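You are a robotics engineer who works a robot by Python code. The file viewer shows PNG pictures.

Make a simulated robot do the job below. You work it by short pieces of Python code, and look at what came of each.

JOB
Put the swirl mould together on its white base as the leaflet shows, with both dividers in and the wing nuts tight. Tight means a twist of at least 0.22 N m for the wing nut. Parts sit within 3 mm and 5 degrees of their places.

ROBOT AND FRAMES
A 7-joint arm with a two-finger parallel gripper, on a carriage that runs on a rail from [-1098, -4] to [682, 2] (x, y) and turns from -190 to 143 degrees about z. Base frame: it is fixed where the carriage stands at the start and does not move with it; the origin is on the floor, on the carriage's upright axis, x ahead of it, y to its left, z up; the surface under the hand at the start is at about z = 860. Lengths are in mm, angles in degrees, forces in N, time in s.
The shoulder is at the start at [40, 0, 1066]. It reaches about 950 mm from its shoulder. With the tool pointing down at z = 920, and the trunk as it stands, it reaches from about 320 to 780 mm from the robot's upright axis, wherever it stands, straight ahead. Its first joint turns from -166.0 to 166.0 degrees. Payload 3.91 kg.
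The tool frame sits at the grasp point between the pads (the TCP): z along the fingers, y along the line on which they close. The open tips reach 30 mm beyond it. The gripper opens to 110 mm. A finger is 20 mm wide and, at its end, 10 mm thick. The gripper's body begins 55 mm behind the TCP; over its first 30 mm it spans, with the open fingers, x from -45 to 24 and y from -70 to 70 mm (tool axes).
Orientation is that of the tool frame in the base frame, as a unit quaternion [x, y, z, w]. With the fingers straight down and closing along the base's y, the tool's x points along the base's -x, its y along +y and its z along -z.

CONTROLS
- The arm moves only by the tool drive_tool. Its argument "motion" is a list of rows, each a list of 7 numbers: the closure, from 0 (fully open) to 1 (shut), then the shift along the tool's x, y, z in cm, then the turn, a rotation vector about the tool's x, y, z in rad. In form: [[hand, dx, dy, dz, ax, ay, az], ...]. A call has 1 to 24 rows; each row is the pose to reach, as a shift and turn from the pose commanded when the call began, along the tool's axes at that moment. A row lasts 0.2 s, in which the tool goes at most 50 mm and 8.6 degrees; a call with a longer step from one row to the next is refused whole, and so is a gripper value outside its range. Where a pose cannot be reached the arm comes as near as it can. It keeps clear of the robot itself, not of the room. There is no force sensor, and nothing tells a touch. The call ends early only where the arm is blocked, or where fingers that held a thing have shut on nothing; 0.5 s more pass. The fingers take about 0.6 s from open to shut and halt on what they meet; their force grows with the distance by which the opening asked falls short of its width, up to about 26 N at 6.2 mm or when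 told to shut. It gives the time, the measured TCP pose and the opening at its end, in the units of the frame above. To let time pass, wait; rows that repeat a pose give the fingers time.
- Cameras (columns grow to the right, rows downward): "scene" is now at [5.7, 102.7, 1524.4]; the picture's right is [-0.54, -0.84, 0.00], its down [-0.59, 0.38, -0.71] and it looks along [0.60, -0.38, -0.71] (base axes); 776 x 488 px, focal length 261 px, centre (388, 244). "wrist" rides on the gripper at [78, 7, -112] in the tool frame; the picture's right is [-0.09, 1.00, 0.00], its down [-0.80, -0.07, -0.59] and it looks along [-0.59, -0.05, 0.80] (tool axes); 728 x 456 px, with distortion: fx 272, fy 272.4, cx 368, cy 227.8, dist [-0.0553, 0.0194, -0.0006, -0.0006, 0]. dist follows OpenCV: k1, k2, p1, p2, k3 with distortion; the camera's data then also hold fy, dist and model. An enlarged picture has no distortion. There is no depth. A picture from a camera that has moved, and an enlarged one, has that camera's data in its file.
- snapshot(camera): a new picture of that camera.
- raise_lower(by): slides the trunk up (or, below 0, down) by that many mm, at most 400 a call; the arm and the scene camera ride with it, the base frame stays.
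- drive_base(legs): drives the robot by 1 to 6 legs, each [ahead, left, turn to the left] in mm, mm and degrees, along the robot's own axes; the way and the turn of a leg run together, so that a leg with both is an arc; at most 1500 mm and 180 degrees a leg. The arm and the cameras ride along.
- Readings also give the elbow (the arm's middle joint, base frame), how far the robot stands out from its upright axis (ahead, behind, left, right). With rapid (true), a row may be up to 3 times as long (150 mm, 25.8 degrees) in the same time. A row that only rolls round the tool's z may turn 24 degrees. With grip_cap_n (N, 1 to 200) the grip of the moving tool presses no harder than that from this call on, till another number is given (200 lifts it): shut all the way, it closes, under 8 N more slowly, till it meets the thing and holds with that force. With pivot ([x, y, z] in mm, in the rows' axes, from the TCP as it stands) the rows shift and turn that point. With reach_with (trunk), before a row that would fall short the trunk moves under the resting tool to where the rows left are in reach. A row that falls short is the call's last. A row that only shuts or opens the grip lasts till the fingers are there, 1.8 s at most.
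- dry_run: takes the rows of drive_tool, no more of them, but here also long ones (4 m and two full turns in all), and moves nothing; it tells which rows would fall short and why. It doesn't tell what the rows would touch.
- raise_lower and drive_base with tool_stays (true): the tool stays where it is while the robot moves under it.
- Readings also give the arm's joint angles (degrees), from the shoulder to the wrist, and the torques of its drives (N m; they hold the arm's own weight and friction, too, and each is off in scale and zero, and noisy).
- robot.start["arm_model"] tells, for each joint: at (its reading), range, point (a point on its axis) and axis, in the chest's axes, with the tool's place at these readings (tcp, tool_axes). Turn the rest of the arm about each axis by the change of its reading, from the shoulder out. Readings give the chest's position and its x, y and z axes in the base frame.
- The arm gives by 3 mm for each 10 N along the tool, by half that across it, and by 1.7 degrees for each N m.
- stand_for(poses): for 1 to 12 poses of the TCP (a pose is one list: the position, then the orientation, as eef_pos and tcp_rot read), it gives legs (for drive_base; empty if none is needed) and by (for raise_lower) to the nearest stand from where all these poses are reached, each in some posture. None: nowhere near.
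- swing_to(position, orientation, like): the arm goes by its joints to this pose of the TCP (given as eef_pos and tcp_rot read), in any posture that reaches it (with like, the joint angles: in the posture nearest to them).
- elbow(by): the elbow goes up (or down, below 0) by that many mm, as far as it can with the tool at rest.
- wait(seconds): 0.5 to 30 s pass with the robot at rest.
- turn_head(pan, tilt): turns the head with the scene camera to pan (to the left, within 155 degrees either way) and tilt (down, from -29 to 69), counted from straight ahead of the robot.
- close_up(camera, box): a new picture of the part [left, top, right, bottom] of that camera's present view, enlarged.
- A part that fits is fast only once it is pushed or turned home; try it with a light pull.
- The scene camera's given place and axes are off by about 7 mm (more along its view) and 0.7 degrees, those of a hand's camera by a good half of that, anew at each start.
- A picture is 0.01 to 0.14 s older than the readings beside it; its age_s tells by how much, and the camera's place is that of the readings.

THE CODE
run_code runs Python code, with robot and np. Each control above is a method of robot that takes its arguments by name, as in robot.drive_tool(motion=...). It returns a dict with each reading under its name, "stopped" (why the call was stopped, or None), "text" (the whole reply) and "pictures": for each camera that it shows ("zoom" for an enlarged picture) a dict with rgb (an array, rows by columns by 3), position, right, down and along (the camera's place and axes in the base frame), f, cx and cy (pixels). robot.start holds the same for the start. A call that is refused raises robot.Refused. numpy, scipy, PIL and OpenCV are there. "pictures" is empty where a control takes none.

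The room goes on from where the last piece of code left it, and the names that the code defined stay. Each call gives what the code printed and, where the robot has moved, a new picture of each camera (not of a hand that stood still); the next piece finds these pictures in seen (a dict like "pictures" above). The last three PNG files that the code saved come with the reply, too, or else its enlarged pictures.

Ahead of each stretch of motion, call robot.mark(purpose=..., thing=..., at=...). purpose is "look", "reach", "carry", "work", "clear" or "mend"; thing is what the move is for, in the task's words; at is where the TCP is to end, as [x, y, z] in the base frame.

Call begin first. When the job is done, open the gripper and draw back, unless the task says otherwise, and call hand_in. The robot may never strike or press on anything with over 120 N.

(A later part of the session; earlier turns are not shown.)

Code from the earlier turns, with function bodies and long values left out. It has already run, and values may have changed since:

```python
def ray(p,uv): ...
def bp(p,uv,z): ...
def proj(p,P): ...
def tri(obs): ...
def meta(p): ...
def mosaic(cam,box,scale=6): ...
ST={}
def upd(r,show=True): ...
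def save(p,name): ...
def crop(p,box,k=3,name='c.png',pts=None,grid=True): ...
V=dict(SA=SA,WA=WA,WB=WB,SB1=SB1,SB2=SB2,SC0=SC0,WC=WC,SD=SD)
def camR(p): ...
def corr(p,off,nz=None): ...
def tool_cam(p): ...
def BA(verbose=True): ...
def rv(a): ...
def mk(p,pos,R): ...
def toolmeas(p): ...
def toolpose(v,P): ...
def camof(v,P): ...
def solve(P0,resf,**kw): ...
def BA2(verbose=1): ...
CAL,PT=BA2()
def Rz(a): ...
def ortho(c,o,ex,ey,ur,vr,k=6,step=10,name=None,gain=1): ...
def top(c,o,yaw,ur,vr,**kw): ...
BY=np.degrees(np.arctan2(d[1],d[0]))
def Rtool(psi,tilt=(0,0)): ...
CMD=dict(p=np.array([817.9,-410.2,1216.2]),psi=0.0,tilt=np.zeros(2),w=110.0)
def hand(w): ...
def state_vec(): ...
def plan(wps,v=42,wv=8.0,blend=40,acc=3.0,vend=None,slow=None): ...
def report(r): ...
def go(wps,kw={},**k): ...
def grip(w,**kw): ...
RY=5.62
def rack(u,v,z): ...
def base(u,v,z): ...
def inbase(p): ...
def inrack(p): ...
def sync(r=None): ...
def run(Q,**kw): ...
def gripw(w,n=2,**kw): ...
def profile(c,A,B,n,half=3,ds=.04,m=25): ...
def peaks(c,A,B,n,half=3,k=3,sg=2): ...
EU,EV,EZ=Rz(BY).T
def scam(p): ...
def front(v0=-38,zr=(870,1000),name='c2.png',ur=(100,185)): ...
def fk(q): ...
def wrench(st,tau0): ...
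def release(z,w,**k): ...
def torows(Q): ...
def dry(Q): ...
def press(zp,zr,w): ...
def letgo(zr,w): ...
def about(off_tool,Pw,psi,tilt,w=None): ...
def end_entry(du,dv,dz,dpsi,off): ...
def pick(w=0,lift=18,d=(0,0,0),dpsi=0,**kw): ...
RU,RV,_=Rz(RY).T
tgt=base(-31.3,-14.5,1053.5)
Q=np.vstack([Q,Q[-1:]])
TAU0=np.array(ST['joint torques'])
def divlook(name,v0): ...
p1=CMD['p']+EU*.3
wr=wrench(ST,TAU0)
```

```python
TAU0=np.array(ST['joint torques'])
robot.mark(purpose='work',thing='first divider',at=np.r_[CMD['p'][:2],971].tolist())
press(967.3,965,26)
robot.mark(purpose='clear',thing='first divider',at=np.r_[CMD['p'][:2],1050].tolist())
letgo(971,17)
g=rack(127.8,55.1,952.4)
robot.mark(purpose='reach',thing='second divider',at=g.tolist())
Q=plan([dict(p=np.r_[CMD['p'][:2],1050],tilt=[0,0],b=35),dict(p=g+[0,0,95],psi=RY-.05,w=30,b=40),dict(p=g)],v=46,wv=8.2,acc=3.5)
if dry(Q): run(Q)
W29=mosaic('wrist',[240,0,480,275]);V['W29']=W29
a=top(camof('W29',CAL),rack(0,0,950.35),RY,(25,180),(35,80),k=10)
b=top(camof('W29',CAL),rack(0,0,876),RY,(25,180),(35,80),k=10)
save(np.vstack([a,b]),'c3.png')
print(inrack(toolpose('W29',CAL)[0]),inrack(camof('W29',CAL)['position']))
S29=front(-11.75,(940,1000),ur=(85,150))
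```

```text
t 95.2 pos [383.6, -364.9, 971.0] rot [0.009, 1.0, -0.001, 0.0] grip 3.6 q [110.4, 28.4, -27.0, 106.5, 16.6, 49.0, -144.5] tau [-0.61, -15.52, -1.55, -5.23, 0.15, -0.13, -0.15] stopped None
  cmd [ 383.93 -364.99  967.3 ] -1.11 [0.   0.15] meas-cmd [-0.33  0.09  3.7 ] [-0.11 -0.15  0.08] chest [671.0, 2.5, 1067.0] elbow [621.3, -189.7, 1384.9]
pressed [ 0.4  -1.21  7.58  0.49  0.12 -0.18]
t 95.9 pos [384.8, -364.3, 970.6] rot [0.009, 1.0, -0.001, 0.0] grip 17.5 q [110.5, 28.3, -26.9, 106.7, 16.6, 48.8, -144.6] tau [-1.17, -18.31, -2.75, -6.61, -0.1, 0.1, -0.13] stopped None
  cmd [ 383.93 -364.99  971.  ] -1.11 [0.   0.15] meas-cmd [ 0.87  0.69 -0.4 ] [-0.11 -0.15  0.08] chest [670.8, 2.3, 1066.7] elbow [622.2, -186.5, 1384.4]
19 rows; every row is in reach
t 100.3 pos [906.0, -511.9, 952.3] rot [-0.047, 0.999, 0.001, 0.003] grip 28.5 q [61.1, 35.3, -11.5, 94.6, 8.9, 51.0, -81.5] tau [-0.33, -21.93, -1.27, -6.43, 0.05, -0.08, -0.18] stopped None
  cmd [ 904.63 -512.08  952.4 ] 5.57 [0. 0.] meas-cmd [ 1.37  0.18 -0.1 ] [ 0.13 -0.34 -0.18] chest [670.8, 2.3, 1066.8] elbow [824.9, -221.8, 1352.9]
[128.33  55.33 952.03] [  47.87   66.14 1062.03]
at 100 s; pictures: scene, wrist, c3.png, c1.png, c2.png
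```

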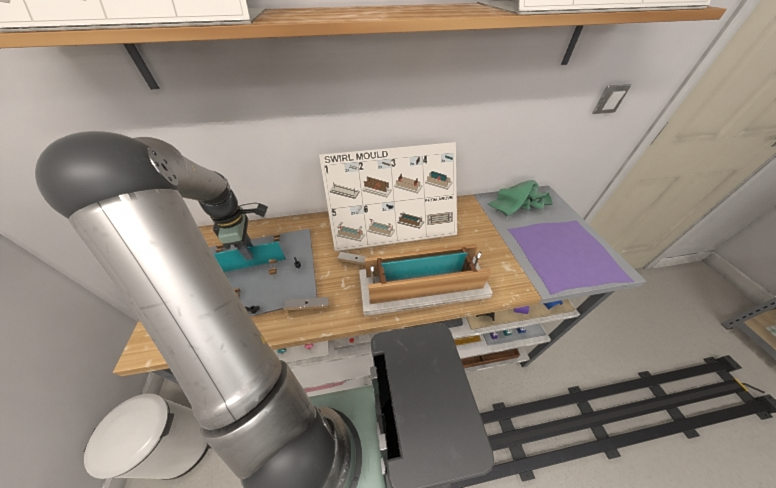

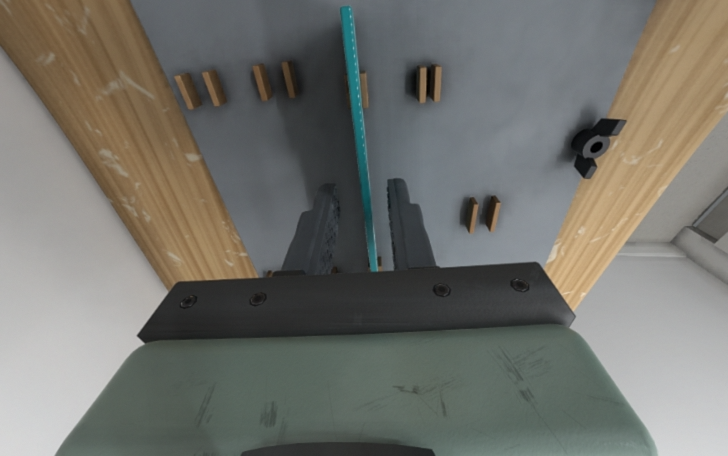

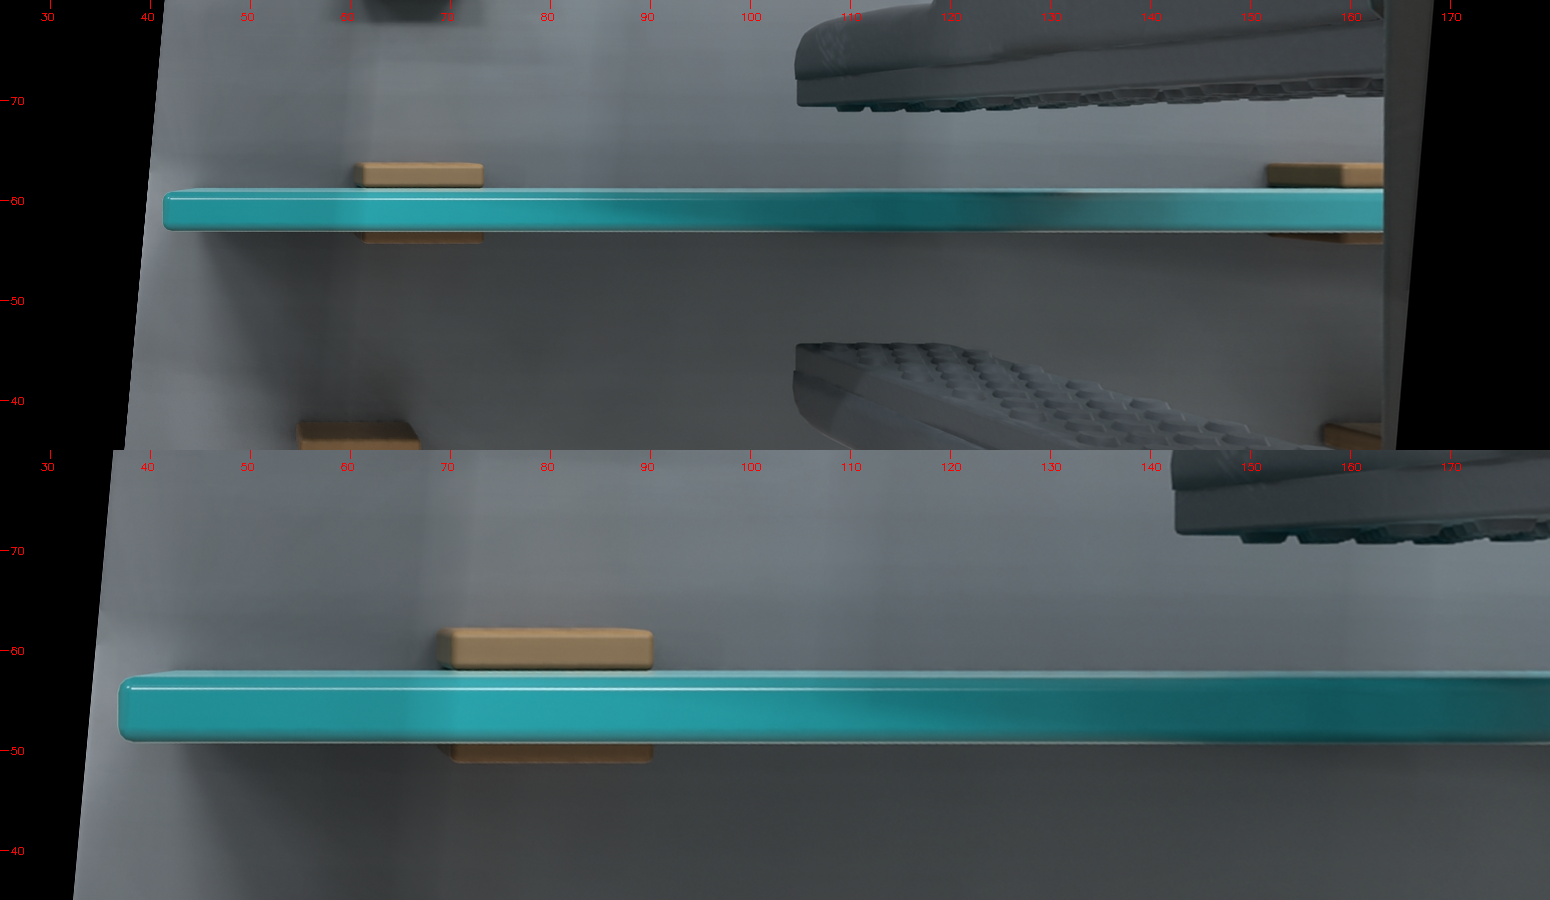

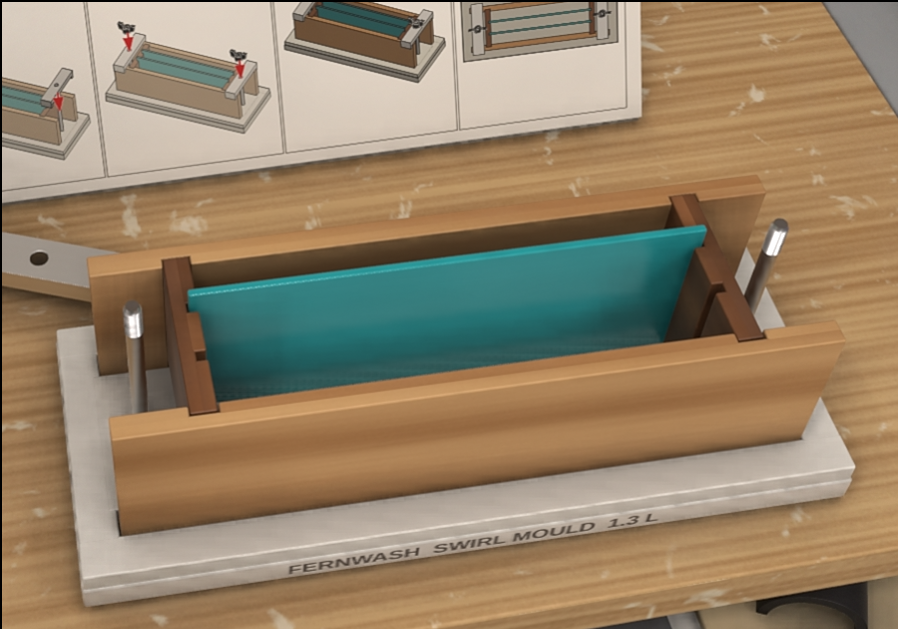

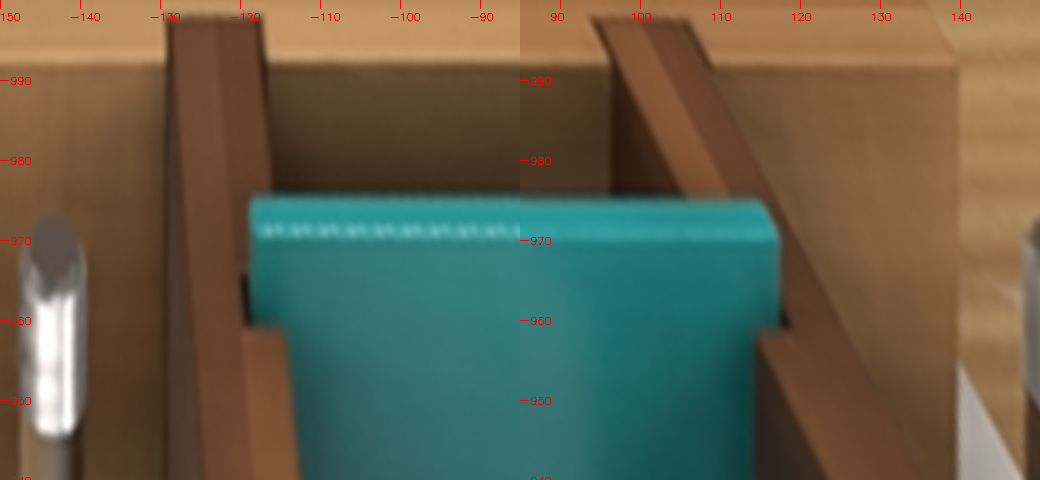

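```python
robot.mark(purpose='carry',thing='second divider',at=base(-29.9,12.1,971).tolist())
pick()
assert 2<ST['grip_width']<5
tgt=base(-29.9,12.1,1052.5)
Q=plan([dict(p=CMD['p']+[0,0,130],b=60),dict(p=base(-29.9,12.1,1102),psi=BY-.08,b=16),dict(p=tgt)],v=42,acc=4.5)
Q=np.vstack([Q,Q[-1:]])
if dry(Q): run(Q)
TAU0=np.array(ST['joint torques'])
S30=divlook('W30',12.9)
```

```text
t 102.5 pos [905.1, -511.6, 970.3] rot [-0.047, 0.999, 0.001, 0.002] grip 3.5 q [60.9, 33.7, -11.8, 93.9, 8.4, 53.3, -81.2] tau [-0.89, -21.83, -1.28, -7.14, 0.02, 0.02, -0.18] stopped None
  cmd [ 904.63 -512.08  970.4 ] 5.57 [0. 0.] meas-cmd [ 0.47  0.48 -0.1 ] [ 0.13 -0.22 -0.18] chest [670.8, 2.3, 1066.8] elbow [824.2, -209.9, 1362.3]
22 rows; every row is in reach
t 107.1 pos [385.5, -338.2, 1051.3] rot [0.008, 1.0, 0.0, 0.002] grip 3.5 q [104.8, 20.0, -35.3, 105.5, 13.5, 58.8, -144.7] tau [-1.26, -16.38, -1.95, -7.66, -0.08, 0.11, -0.02] stopped None
  cmd [ 385.3  -338.41 1052.5 ] -1.09 [0. 0.] meas-cmd [ 0.2   0.21 -1.2 ] [-0.   -0.23  0.17] chest [670.8, 2.2, 1066.8] elbow [648.3, -145.4, 1410.9]
[-110.14   22.87 1161.9 ] [ -29.84   12.33 1051.76]
-50 -105 [(0.11, 90), (-0.18, 8)]
-50 -60 [(0.05, 74), (0.33, 31)]
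-50 -20 [(0.09, 94), (0.65, 22)]
-50 20 [(0.1, 133), (0.59, 46)]
-50 70 [(0.22, 65), (2.61, 20)]
50 -105 [(-0.92, 229), (-1.7, 82)]
50 -60 [(-0.92, 209), (-1.73, 92)]
50 -20 [(-0.95, 131), (-1.73, 74)]
50 20 [(-0.92, 146), (-1.67, 88)]
50 70 [(-0.91, 132), (-1.66, 62)]
14.9 -105 [(-1.08, 686), (-1.35, 32)]
14.9 -80 [(-1.08, 659), (-0.8, 36)]
14.9 -50 [(-1.05, 592), (-0.75, 33)]
14.9 -20 [(-1.07, 604), (-1.39, 52)]
at 107 s; pictures: scene, wrist, c3.png, c2.png
```

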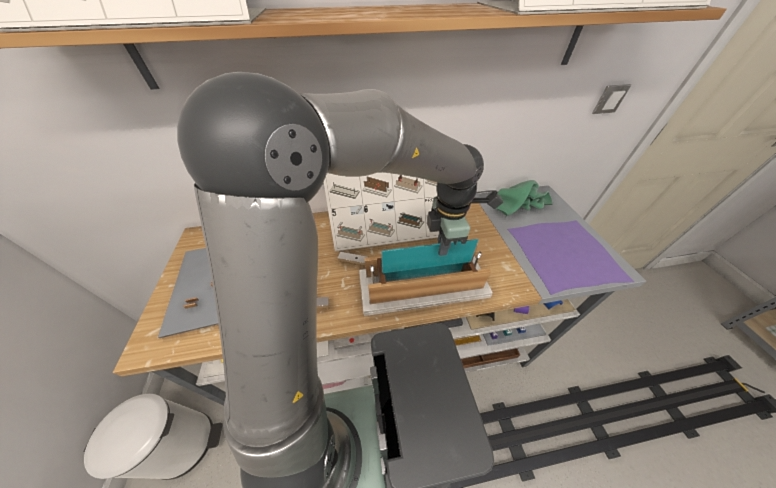

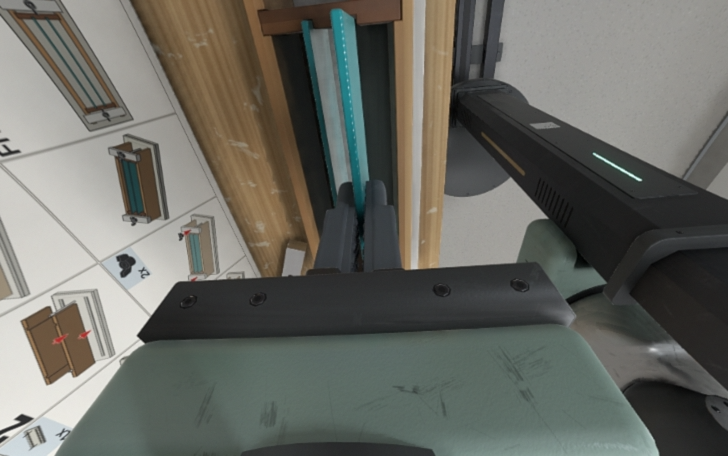

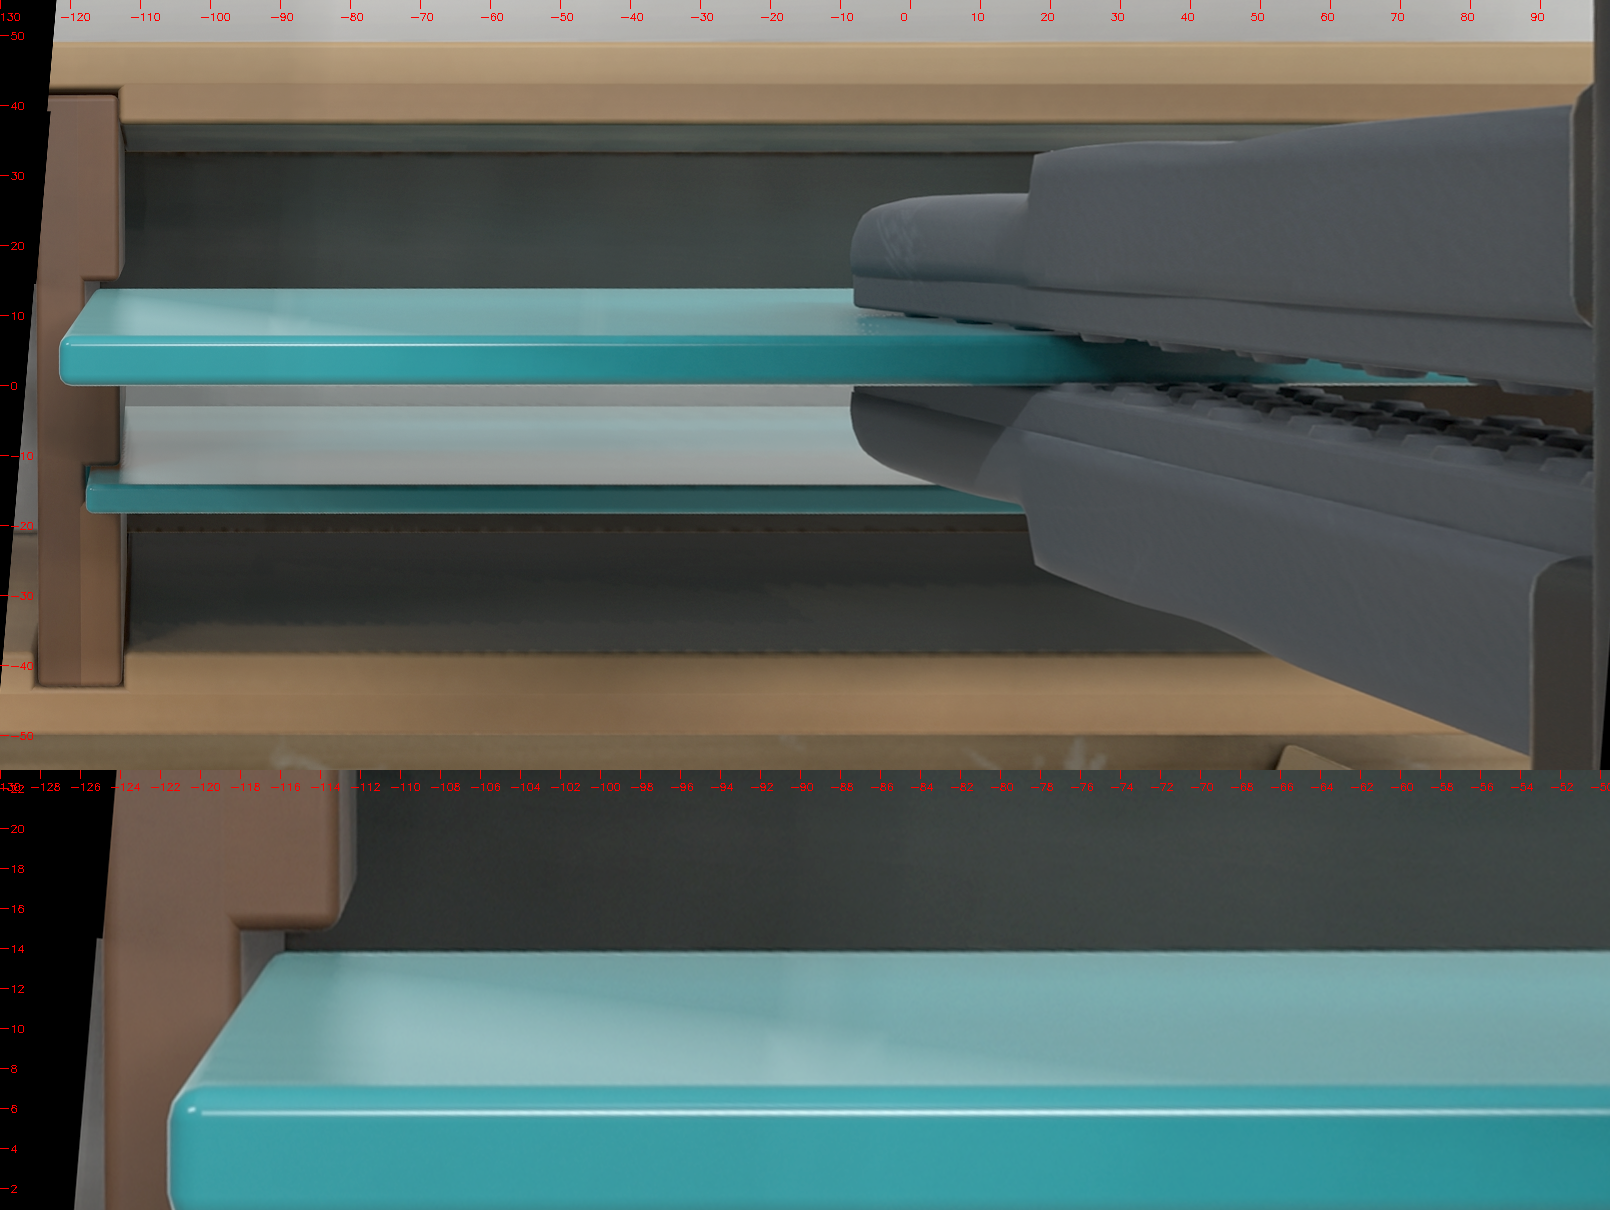

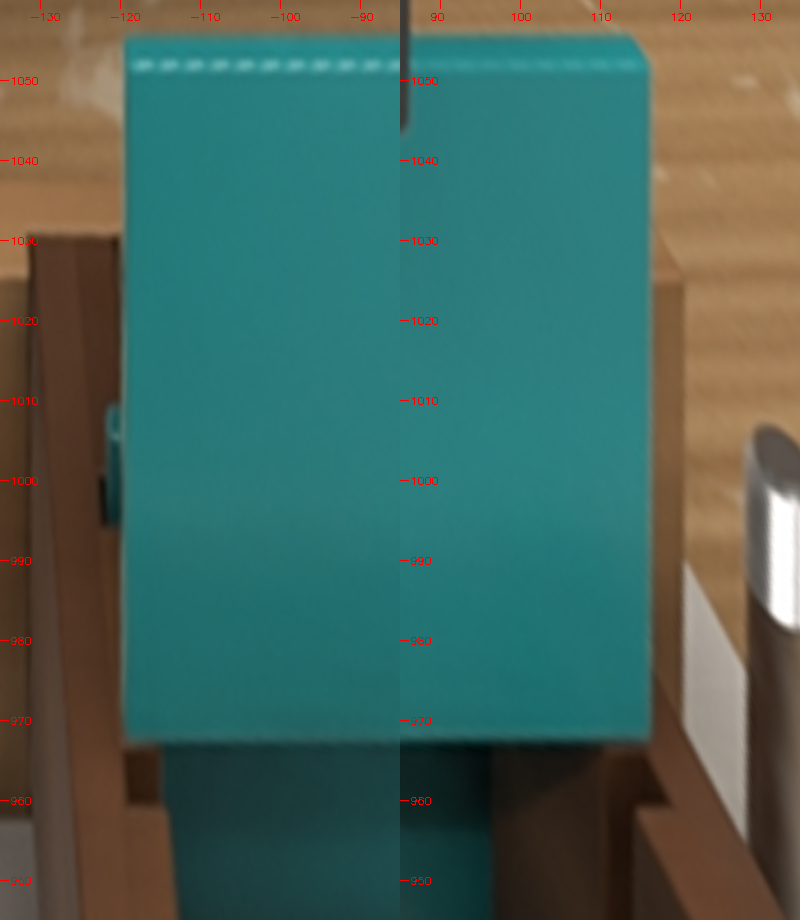

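```python
p1=CMD['p']-EU*.95-EV*.05
go([dict(p=p1+[0,0,-3.3],psi=CMD['psi']-.22)],v=2,acc=1.5)
S31=divlook('W31',12.9)
```

```text
t 108.3 pos [383.4, -338.0, 1048.8] rot [0.012, 1.0, -0.001, 0.001] grip 3.5 q [105.0, 20.3, -35.4, 105.7, 13.8, 58.4, -144.6] tau [-1.08, -16.31, -1.7, -7.14, -0.05, -0.02, -0.06] stopped None
  cmd [ 384.35 -338.44 1049.2 ] -1.31 [0. 0.] meas-cmd [-0.95  0.44 -0.4 ] [-0.12 -0.11 -0.06] chest [670.7, 2.2, 1066.8] elbow [647.3, -149.2, 1411.4]
[-111.44   24.03 1158.52] [ -31.45   12.63 1048.24]
-50 -105 [(-0.41, 83), (-0.17, 66)]
-50 -60 [(-0.43, 71), (-0.17, 38)]
-50 -20 [(-0.38, 103), (0.16, 23)]
-50 20 [(-0.32, 134), (0.16, 48)]
-50 70 [(-0.09, 59), (0.67, 28)]
50 -105 [(-1.49, 238), (-2.29, 98)]
50 -60 [(-1.5, 220), (-2.28, 99)]
50 -20 [(-1.5, 134), (-2.31, 86)]
50 20 [(-1.48, 147), (-2.23, 88)]
50 70 [(-1.46, 133), (-2.2, 87)]
14.9 -105 [(-0.23, 666), (-2.49, 26)]
14.9 -80 [(-0.43, 671), (-0.71, 29)]
14.9 -50 [(-0.64, 593), (-0.32, 29)]
14.9 -20 [(-0.88, 571), (-1.19, 45)]
at 108 s; pictures: scene, wrist, c3.png, c2.png
```

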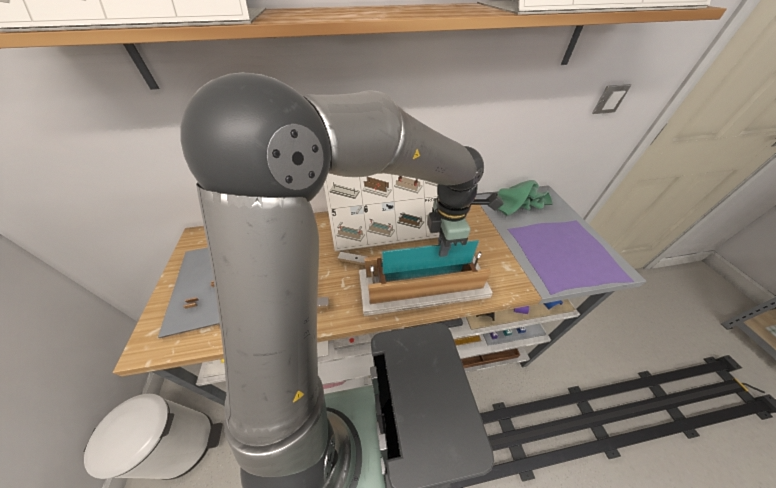

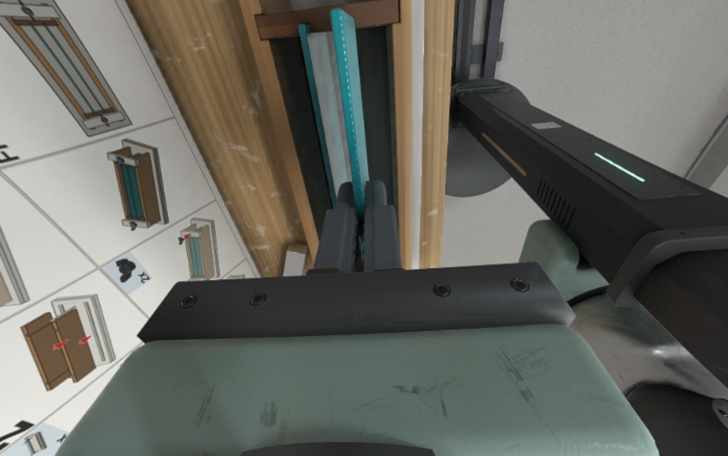

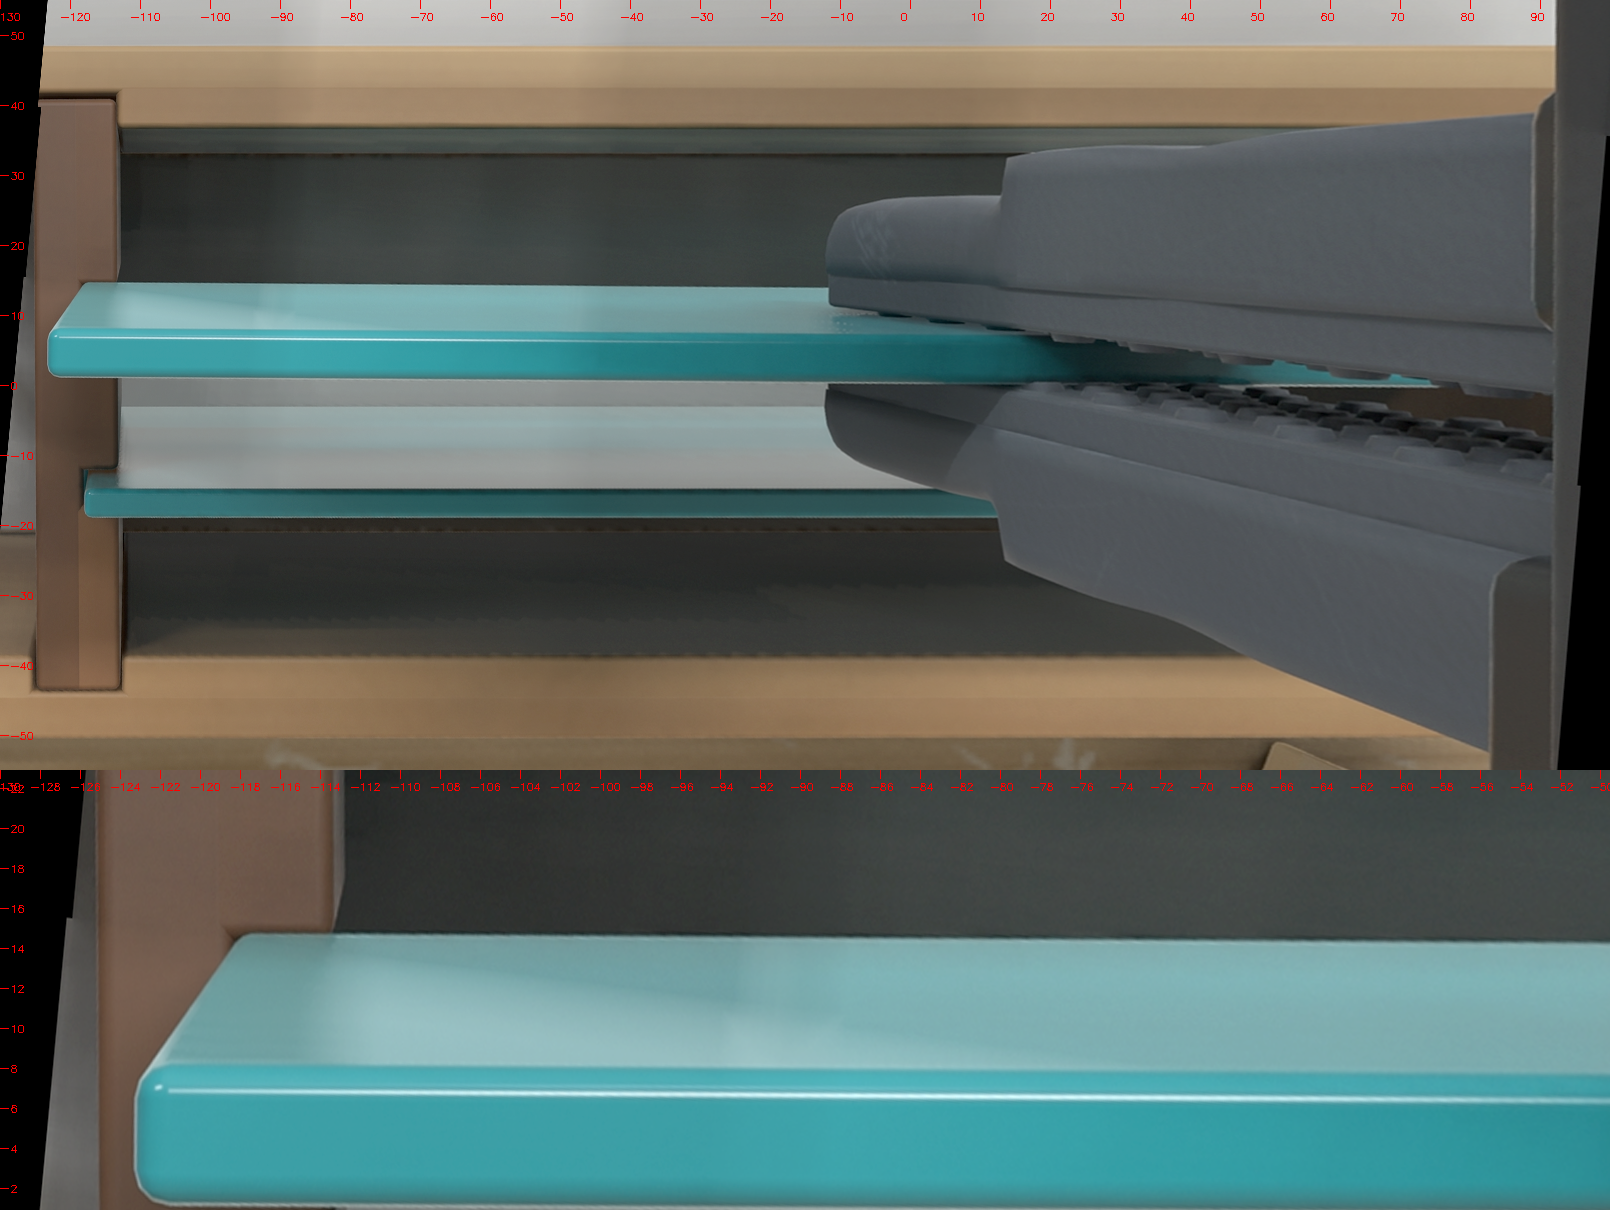

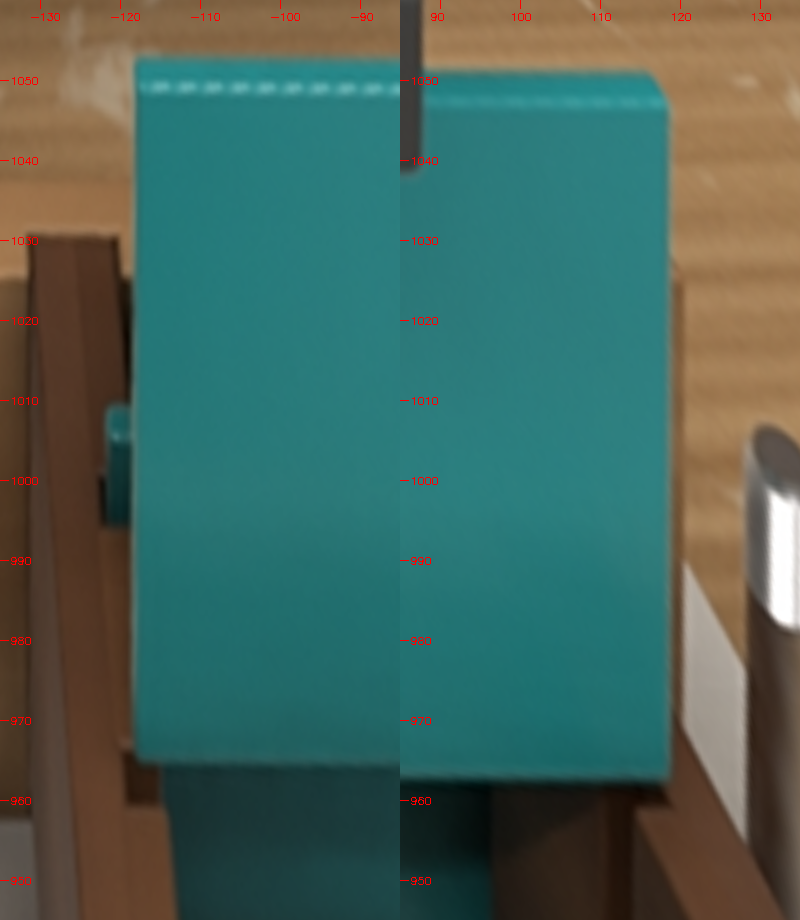

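```python
def creep(d,dpsi=0,n=3,dt=(0,0)):
    q=state_vec();dq=np.r_[d,dpsi,dt,0];ts=np.linspace(0,1,n+1)[1:];ts=ts*ts*(3-2*ts)
    return run([q+dq*t for t in ts])
creep(EU*.55-EV*.55-EZ*.5,.2)
S32=divlook('W32',12.9)
```

```text
t 109.0 pos [383.7, -338.0, 1048.4] rot [0.012, 1.0, -0.001, 0.001] grip 3.5 q [105.0, 20.3, -35.4, 105.8, 13.8, 58.3, -144.6] tau [-0.7, -15.76, -1.93, -7.26, 0.03, 0.01, -0.11] stopped None
  cmd [ 384.89 -339.   1048.7 ] -1.11 [0. 0.] meas-cmd [-1.19  1.   -0.3 ] [-0.12 -0.11 -0.26] chest [670.7, 2.2, 1066.8] elbow [647.3, -149.2, 1411.4]
[-111.04   24.04 1158.12] [ -31.05   12.64 1047.84]
-50 -105 [(-0.39, 80), (-0.17, 69)]
-50 -60 [(-0.42, 75), (-0.16, 39)]
-50 -20 [(-0.35, 100), (0.21, 22)]
-50 20 [(-0.31, 118), (0.16, 47)]
-50 70 [(-0.11, 57), (0.81, 23)]
50 -105 [(-1.49, 224), (-2.29, 90)]
50 -60 [(-1.48, 191), (-2.28, 96)]
50 -20 [(-1.47, 143), (-2.3, 77)]
50 20 [(-1.45, 137), (-2.2, 82)]
50 70 [(-1.4, 174), (-2.18, 73)]
14.9 -105 [(-0.21, 610), (-2.4, 32)]
14.9 -80 [(-0.4, 626), (-0.13, 30)]
14.9 -50 [(-0.61, 563), (-0.31, 28)]
14.9 -20 [(-0.86, 599), (-1.17, 49)]
at 109 s; pictures: scene, wrist, c3.png, c2.png
```

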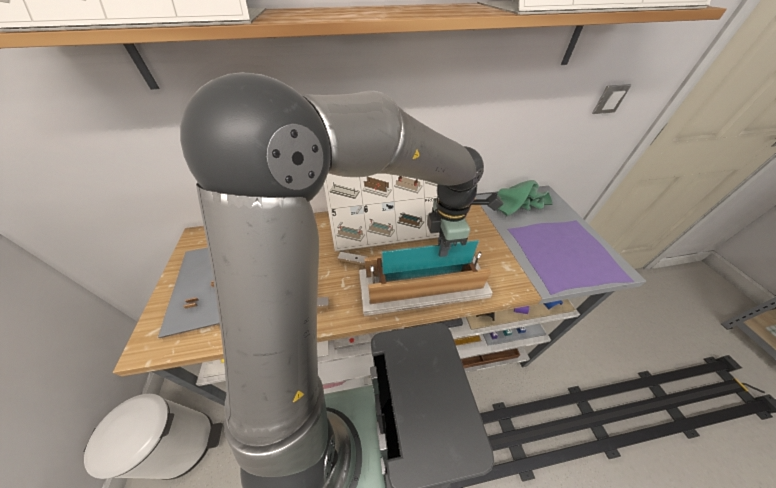

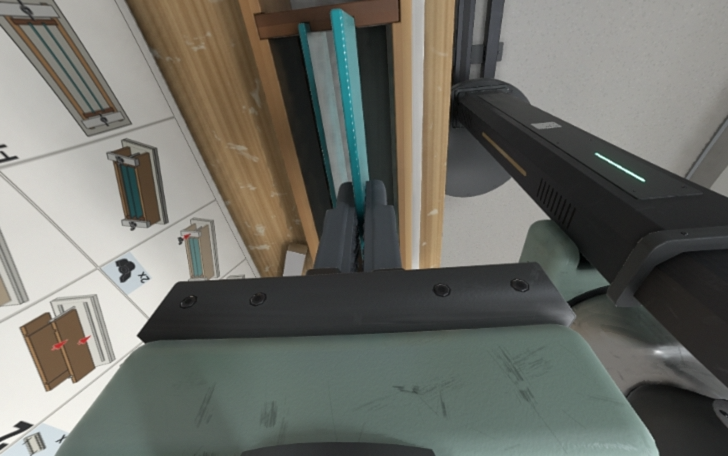

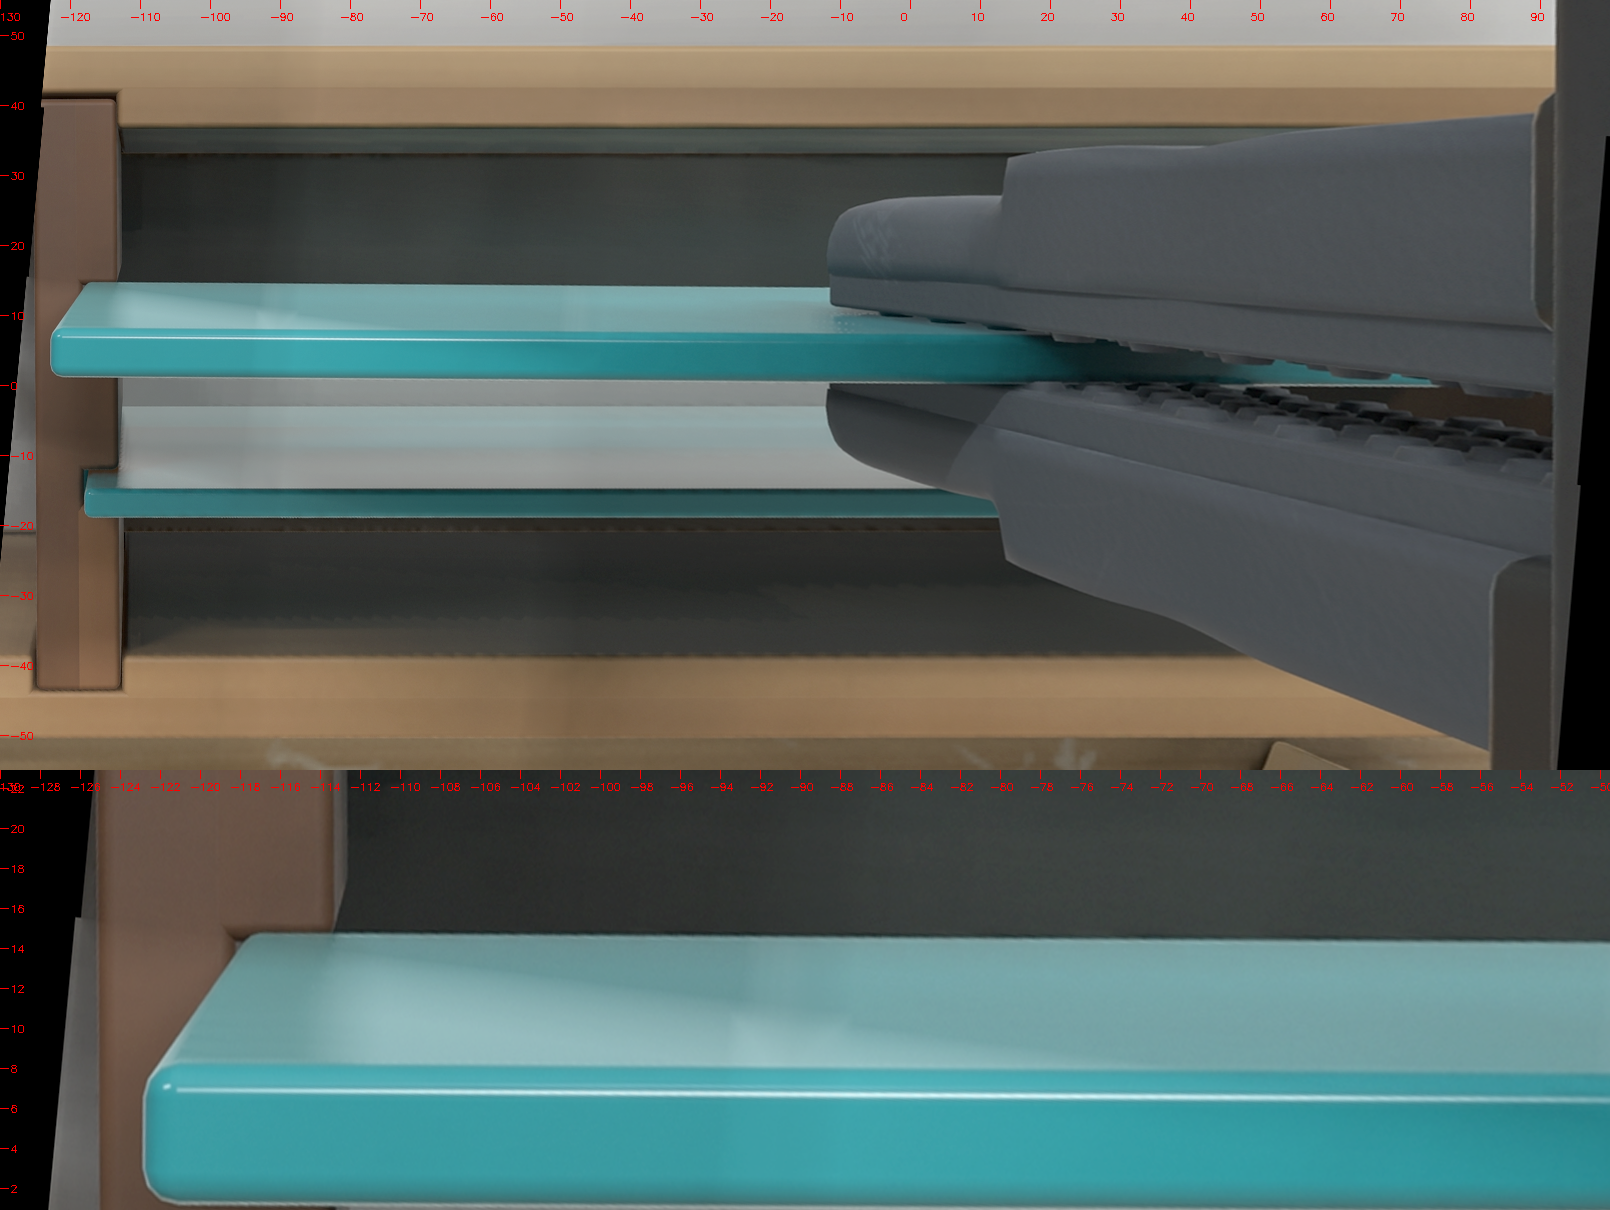

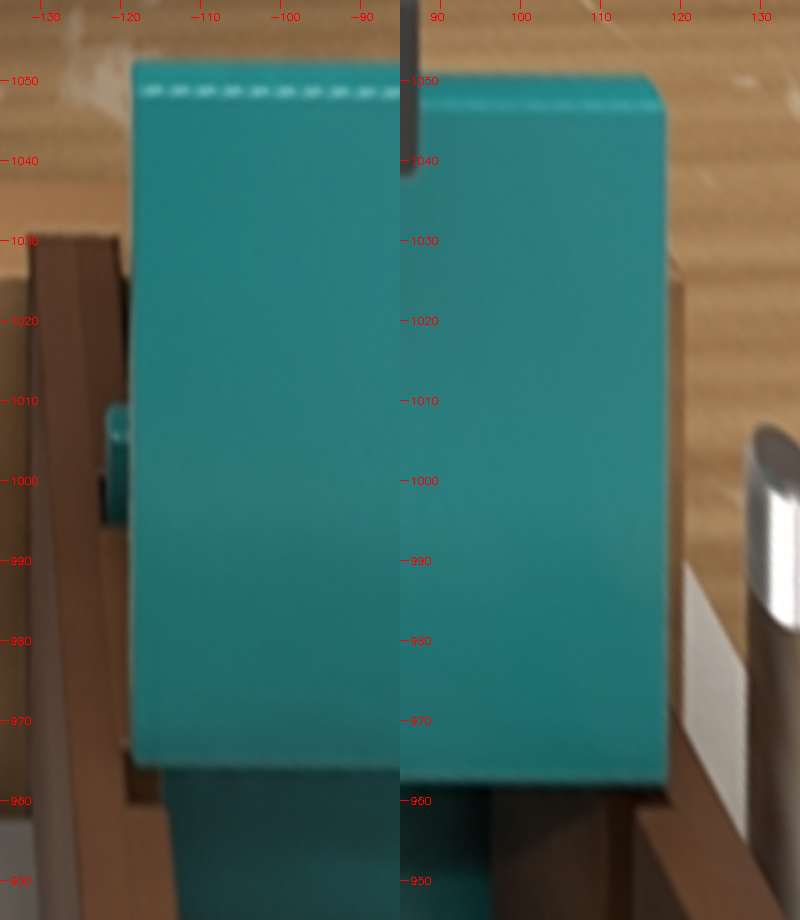

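```python
creep(EU*.25-EV*.68-EZ*.3,.27)
S33=divlook('W33',12.9)
```

```text
t 109.7 pos [384.7, -338.0, 1047.6] rot [0.008, 1.0, 0.0, 0.001] grip 3.5 q [104.8, 20.2, -35.2, 105.8, 13.7, 58.3, -144.7] tau [-0.6, -15.48, -1.8, -7.44, 0.09, 0.05, -0.15] stopped None
  cmd [ 385.13 -339.68 1048.4 ] -0.84 [0. 0.] meas-cmd [-0.43  1.68 -0.8 ] [-0.   -0.11 -0.08] chest [670.8, 2.3, 1066.8] elbow [651.5, -148.0, 1410.9]
[-110.44   23.01 1158.38] [ -30.36   12.48 1048.08]
-50 -105 [(1.02, 80), (0.74, 7)]
-50 -60 [(0.94, 72), (1.2, 36)]
-50 -20 [(0.97, 88), (1.5, 24)]
-50 20 [(0.96, 142), (1.45, 46)]
-50 70 [(1.11, 61), (2.33, 22)]
50 -105 [(-0.23, 224), (-1.02, 80)]
50 -60 [(-0.26, 182), (-1.05, 74)]
50 -20 [(-0.29, 131), (-1.07, 79)]
50 20 [(-0.27, 148), (-1.03, 84)]
50 70 [(-0.29, 161), (-1.05, 64)]
14.9 -105 [(-0.8, 703), (-1.25, 23)]
14.9 -80 [(-0.79, 606), (-0.52, 31)]
14.9 -50 [(-0.77, 546), (-0.48, 28)]
14.9 -20 [(-0.78, 544), (-1.09, 45)]
at 110 s; pictures: scene, wrist, c3.png, c2.png
```

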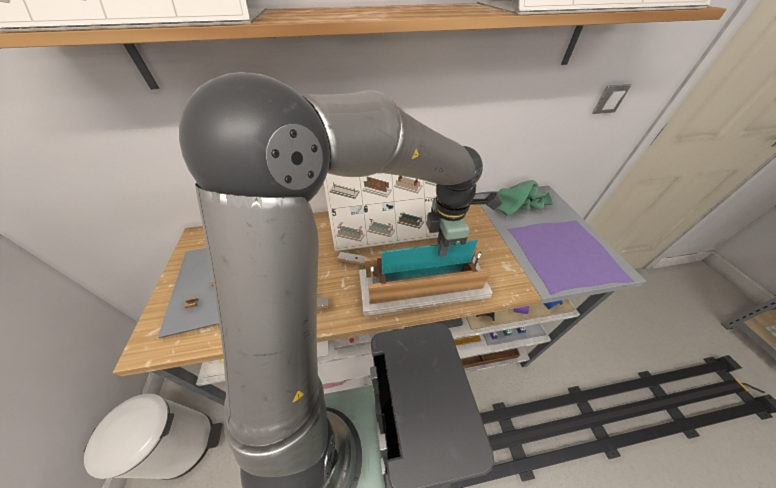

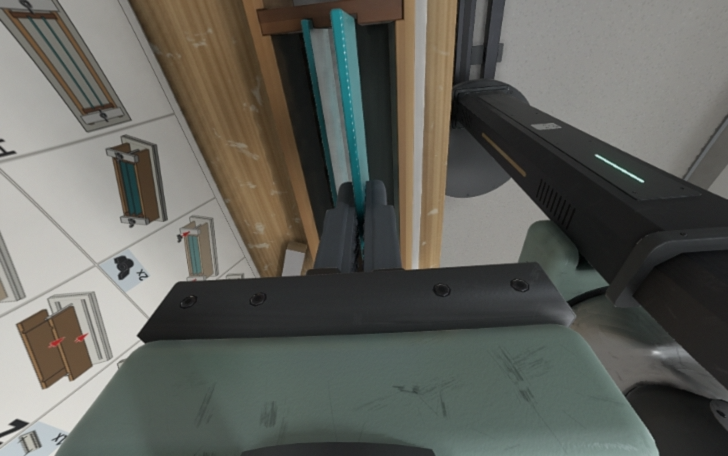

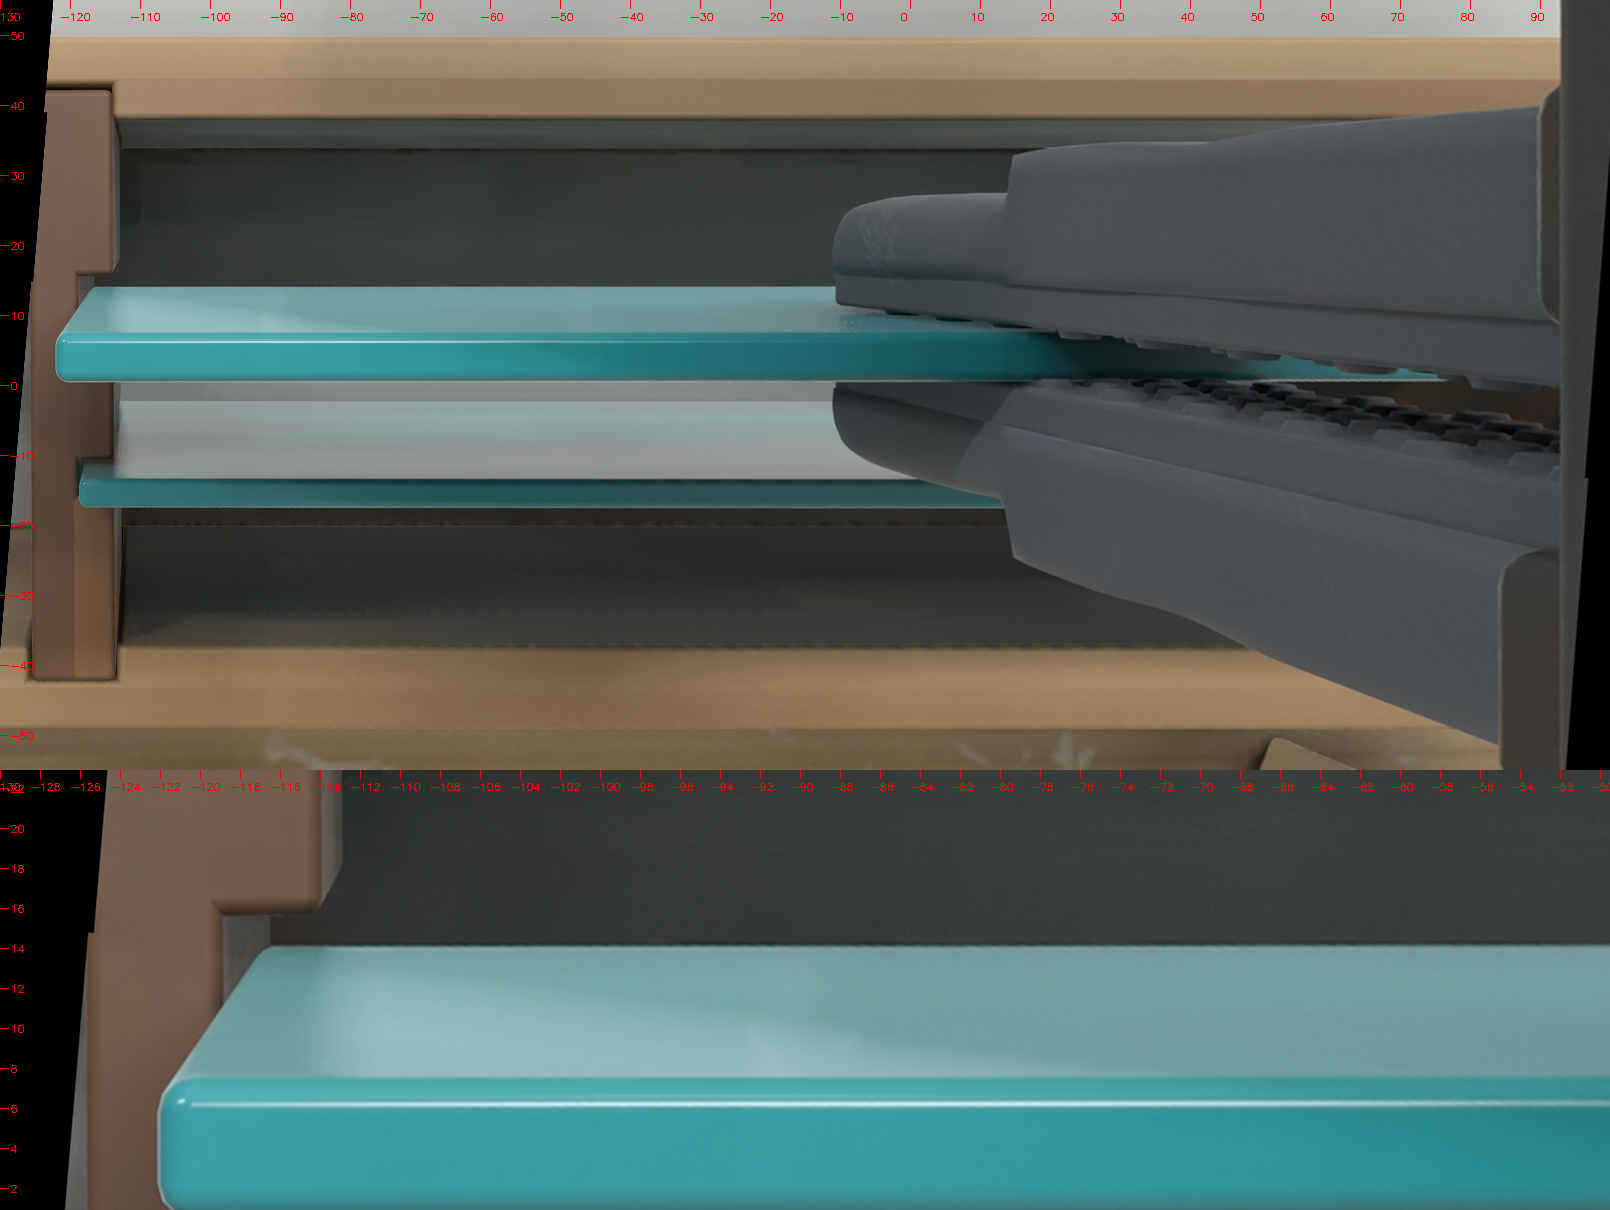

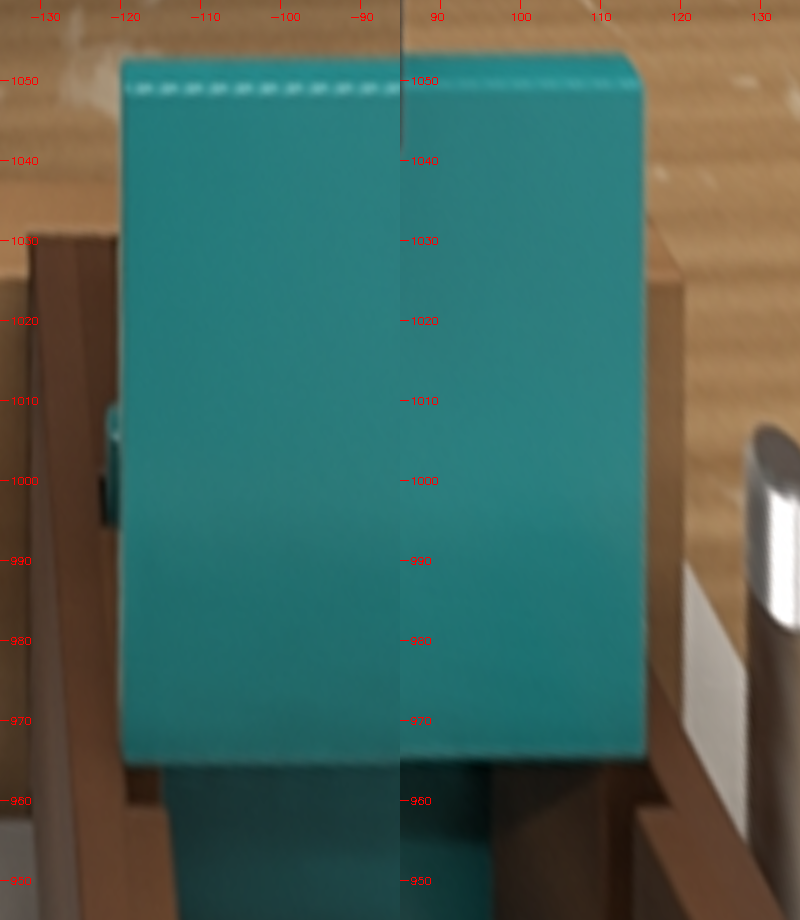

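```python
q=state_vec();dq=np.r_[-EU*.45+EV*.6,-.22,0,0,0]
rows=[q+dq*a+np.r_[0,0,-z,0,0,0,0] for a,z in ((.7,.3),(1,.9),(1,1.9),(1,2.7))]
run(rows);print(wrench(ST,TAU0))
S34=divlook('W34',12.9)
```

```text
t 110.7 pos [385.6, -337.8, 1046.0] rot [0.008, 1.0, -0.001, 0.001] grip 3.5 q [104.9, 20.4, -35.2, 106.1, 13.8, 57.8, -144.9] tau [-0.86, -16.19, -2.09, -7.32, 0.08, 0.06, -0.15] stopped None
  cmd [ 384.69 -339.08 1045.7 ] -1.06 [0. 0.] meas-cmd [0.91 1.28 0.3 ] [-0.12 -0.11  0.14] chest [670.7, 2.2, 1066.8] elbow [647.5, -147.9, 1413.9]
[ 0.78 -0.75  1.22  0.41  0.27 -0.13]
[-110.59   23.17 1155.77] [ -30.51   12.41 1045.49]
-50 -105 [(-0.07, 81), (0.14, 68)]
-50 -60 [(-0.15, 73), (0.12, 41)]
-50 -20 [(-0.14, 109), (0.46, 24)]
-50 20 [(-0.12, 134), (0.34, 51)]
-50 70 [(0.15, 61), (2.67, 25)]
50 -105 [(-1.11, 239), (-1.88, 88)]
50 -60 [(-1.12, 203), (-1.91, 89)]
50 -20 [(-1.15, 156), (-1.95, 88)]
50 20 [(-1.13, 129), (-1.87, 81)]
50 70 [(-1.12, 175), (-1.88, 75)]
14.9 -105 [(-0.92, 681), (-2.76, 27)]
14.9 -80 [(-0.91, 605), (-1.38, 14)]
14.9 -50 [(-0.89, 574), (-0.6, 28)]
14.9 -20 [(-0.89, 659), (-1.2, 51)]
at 111 s; pictures: scene, wrist, c3.png, c2.png
```

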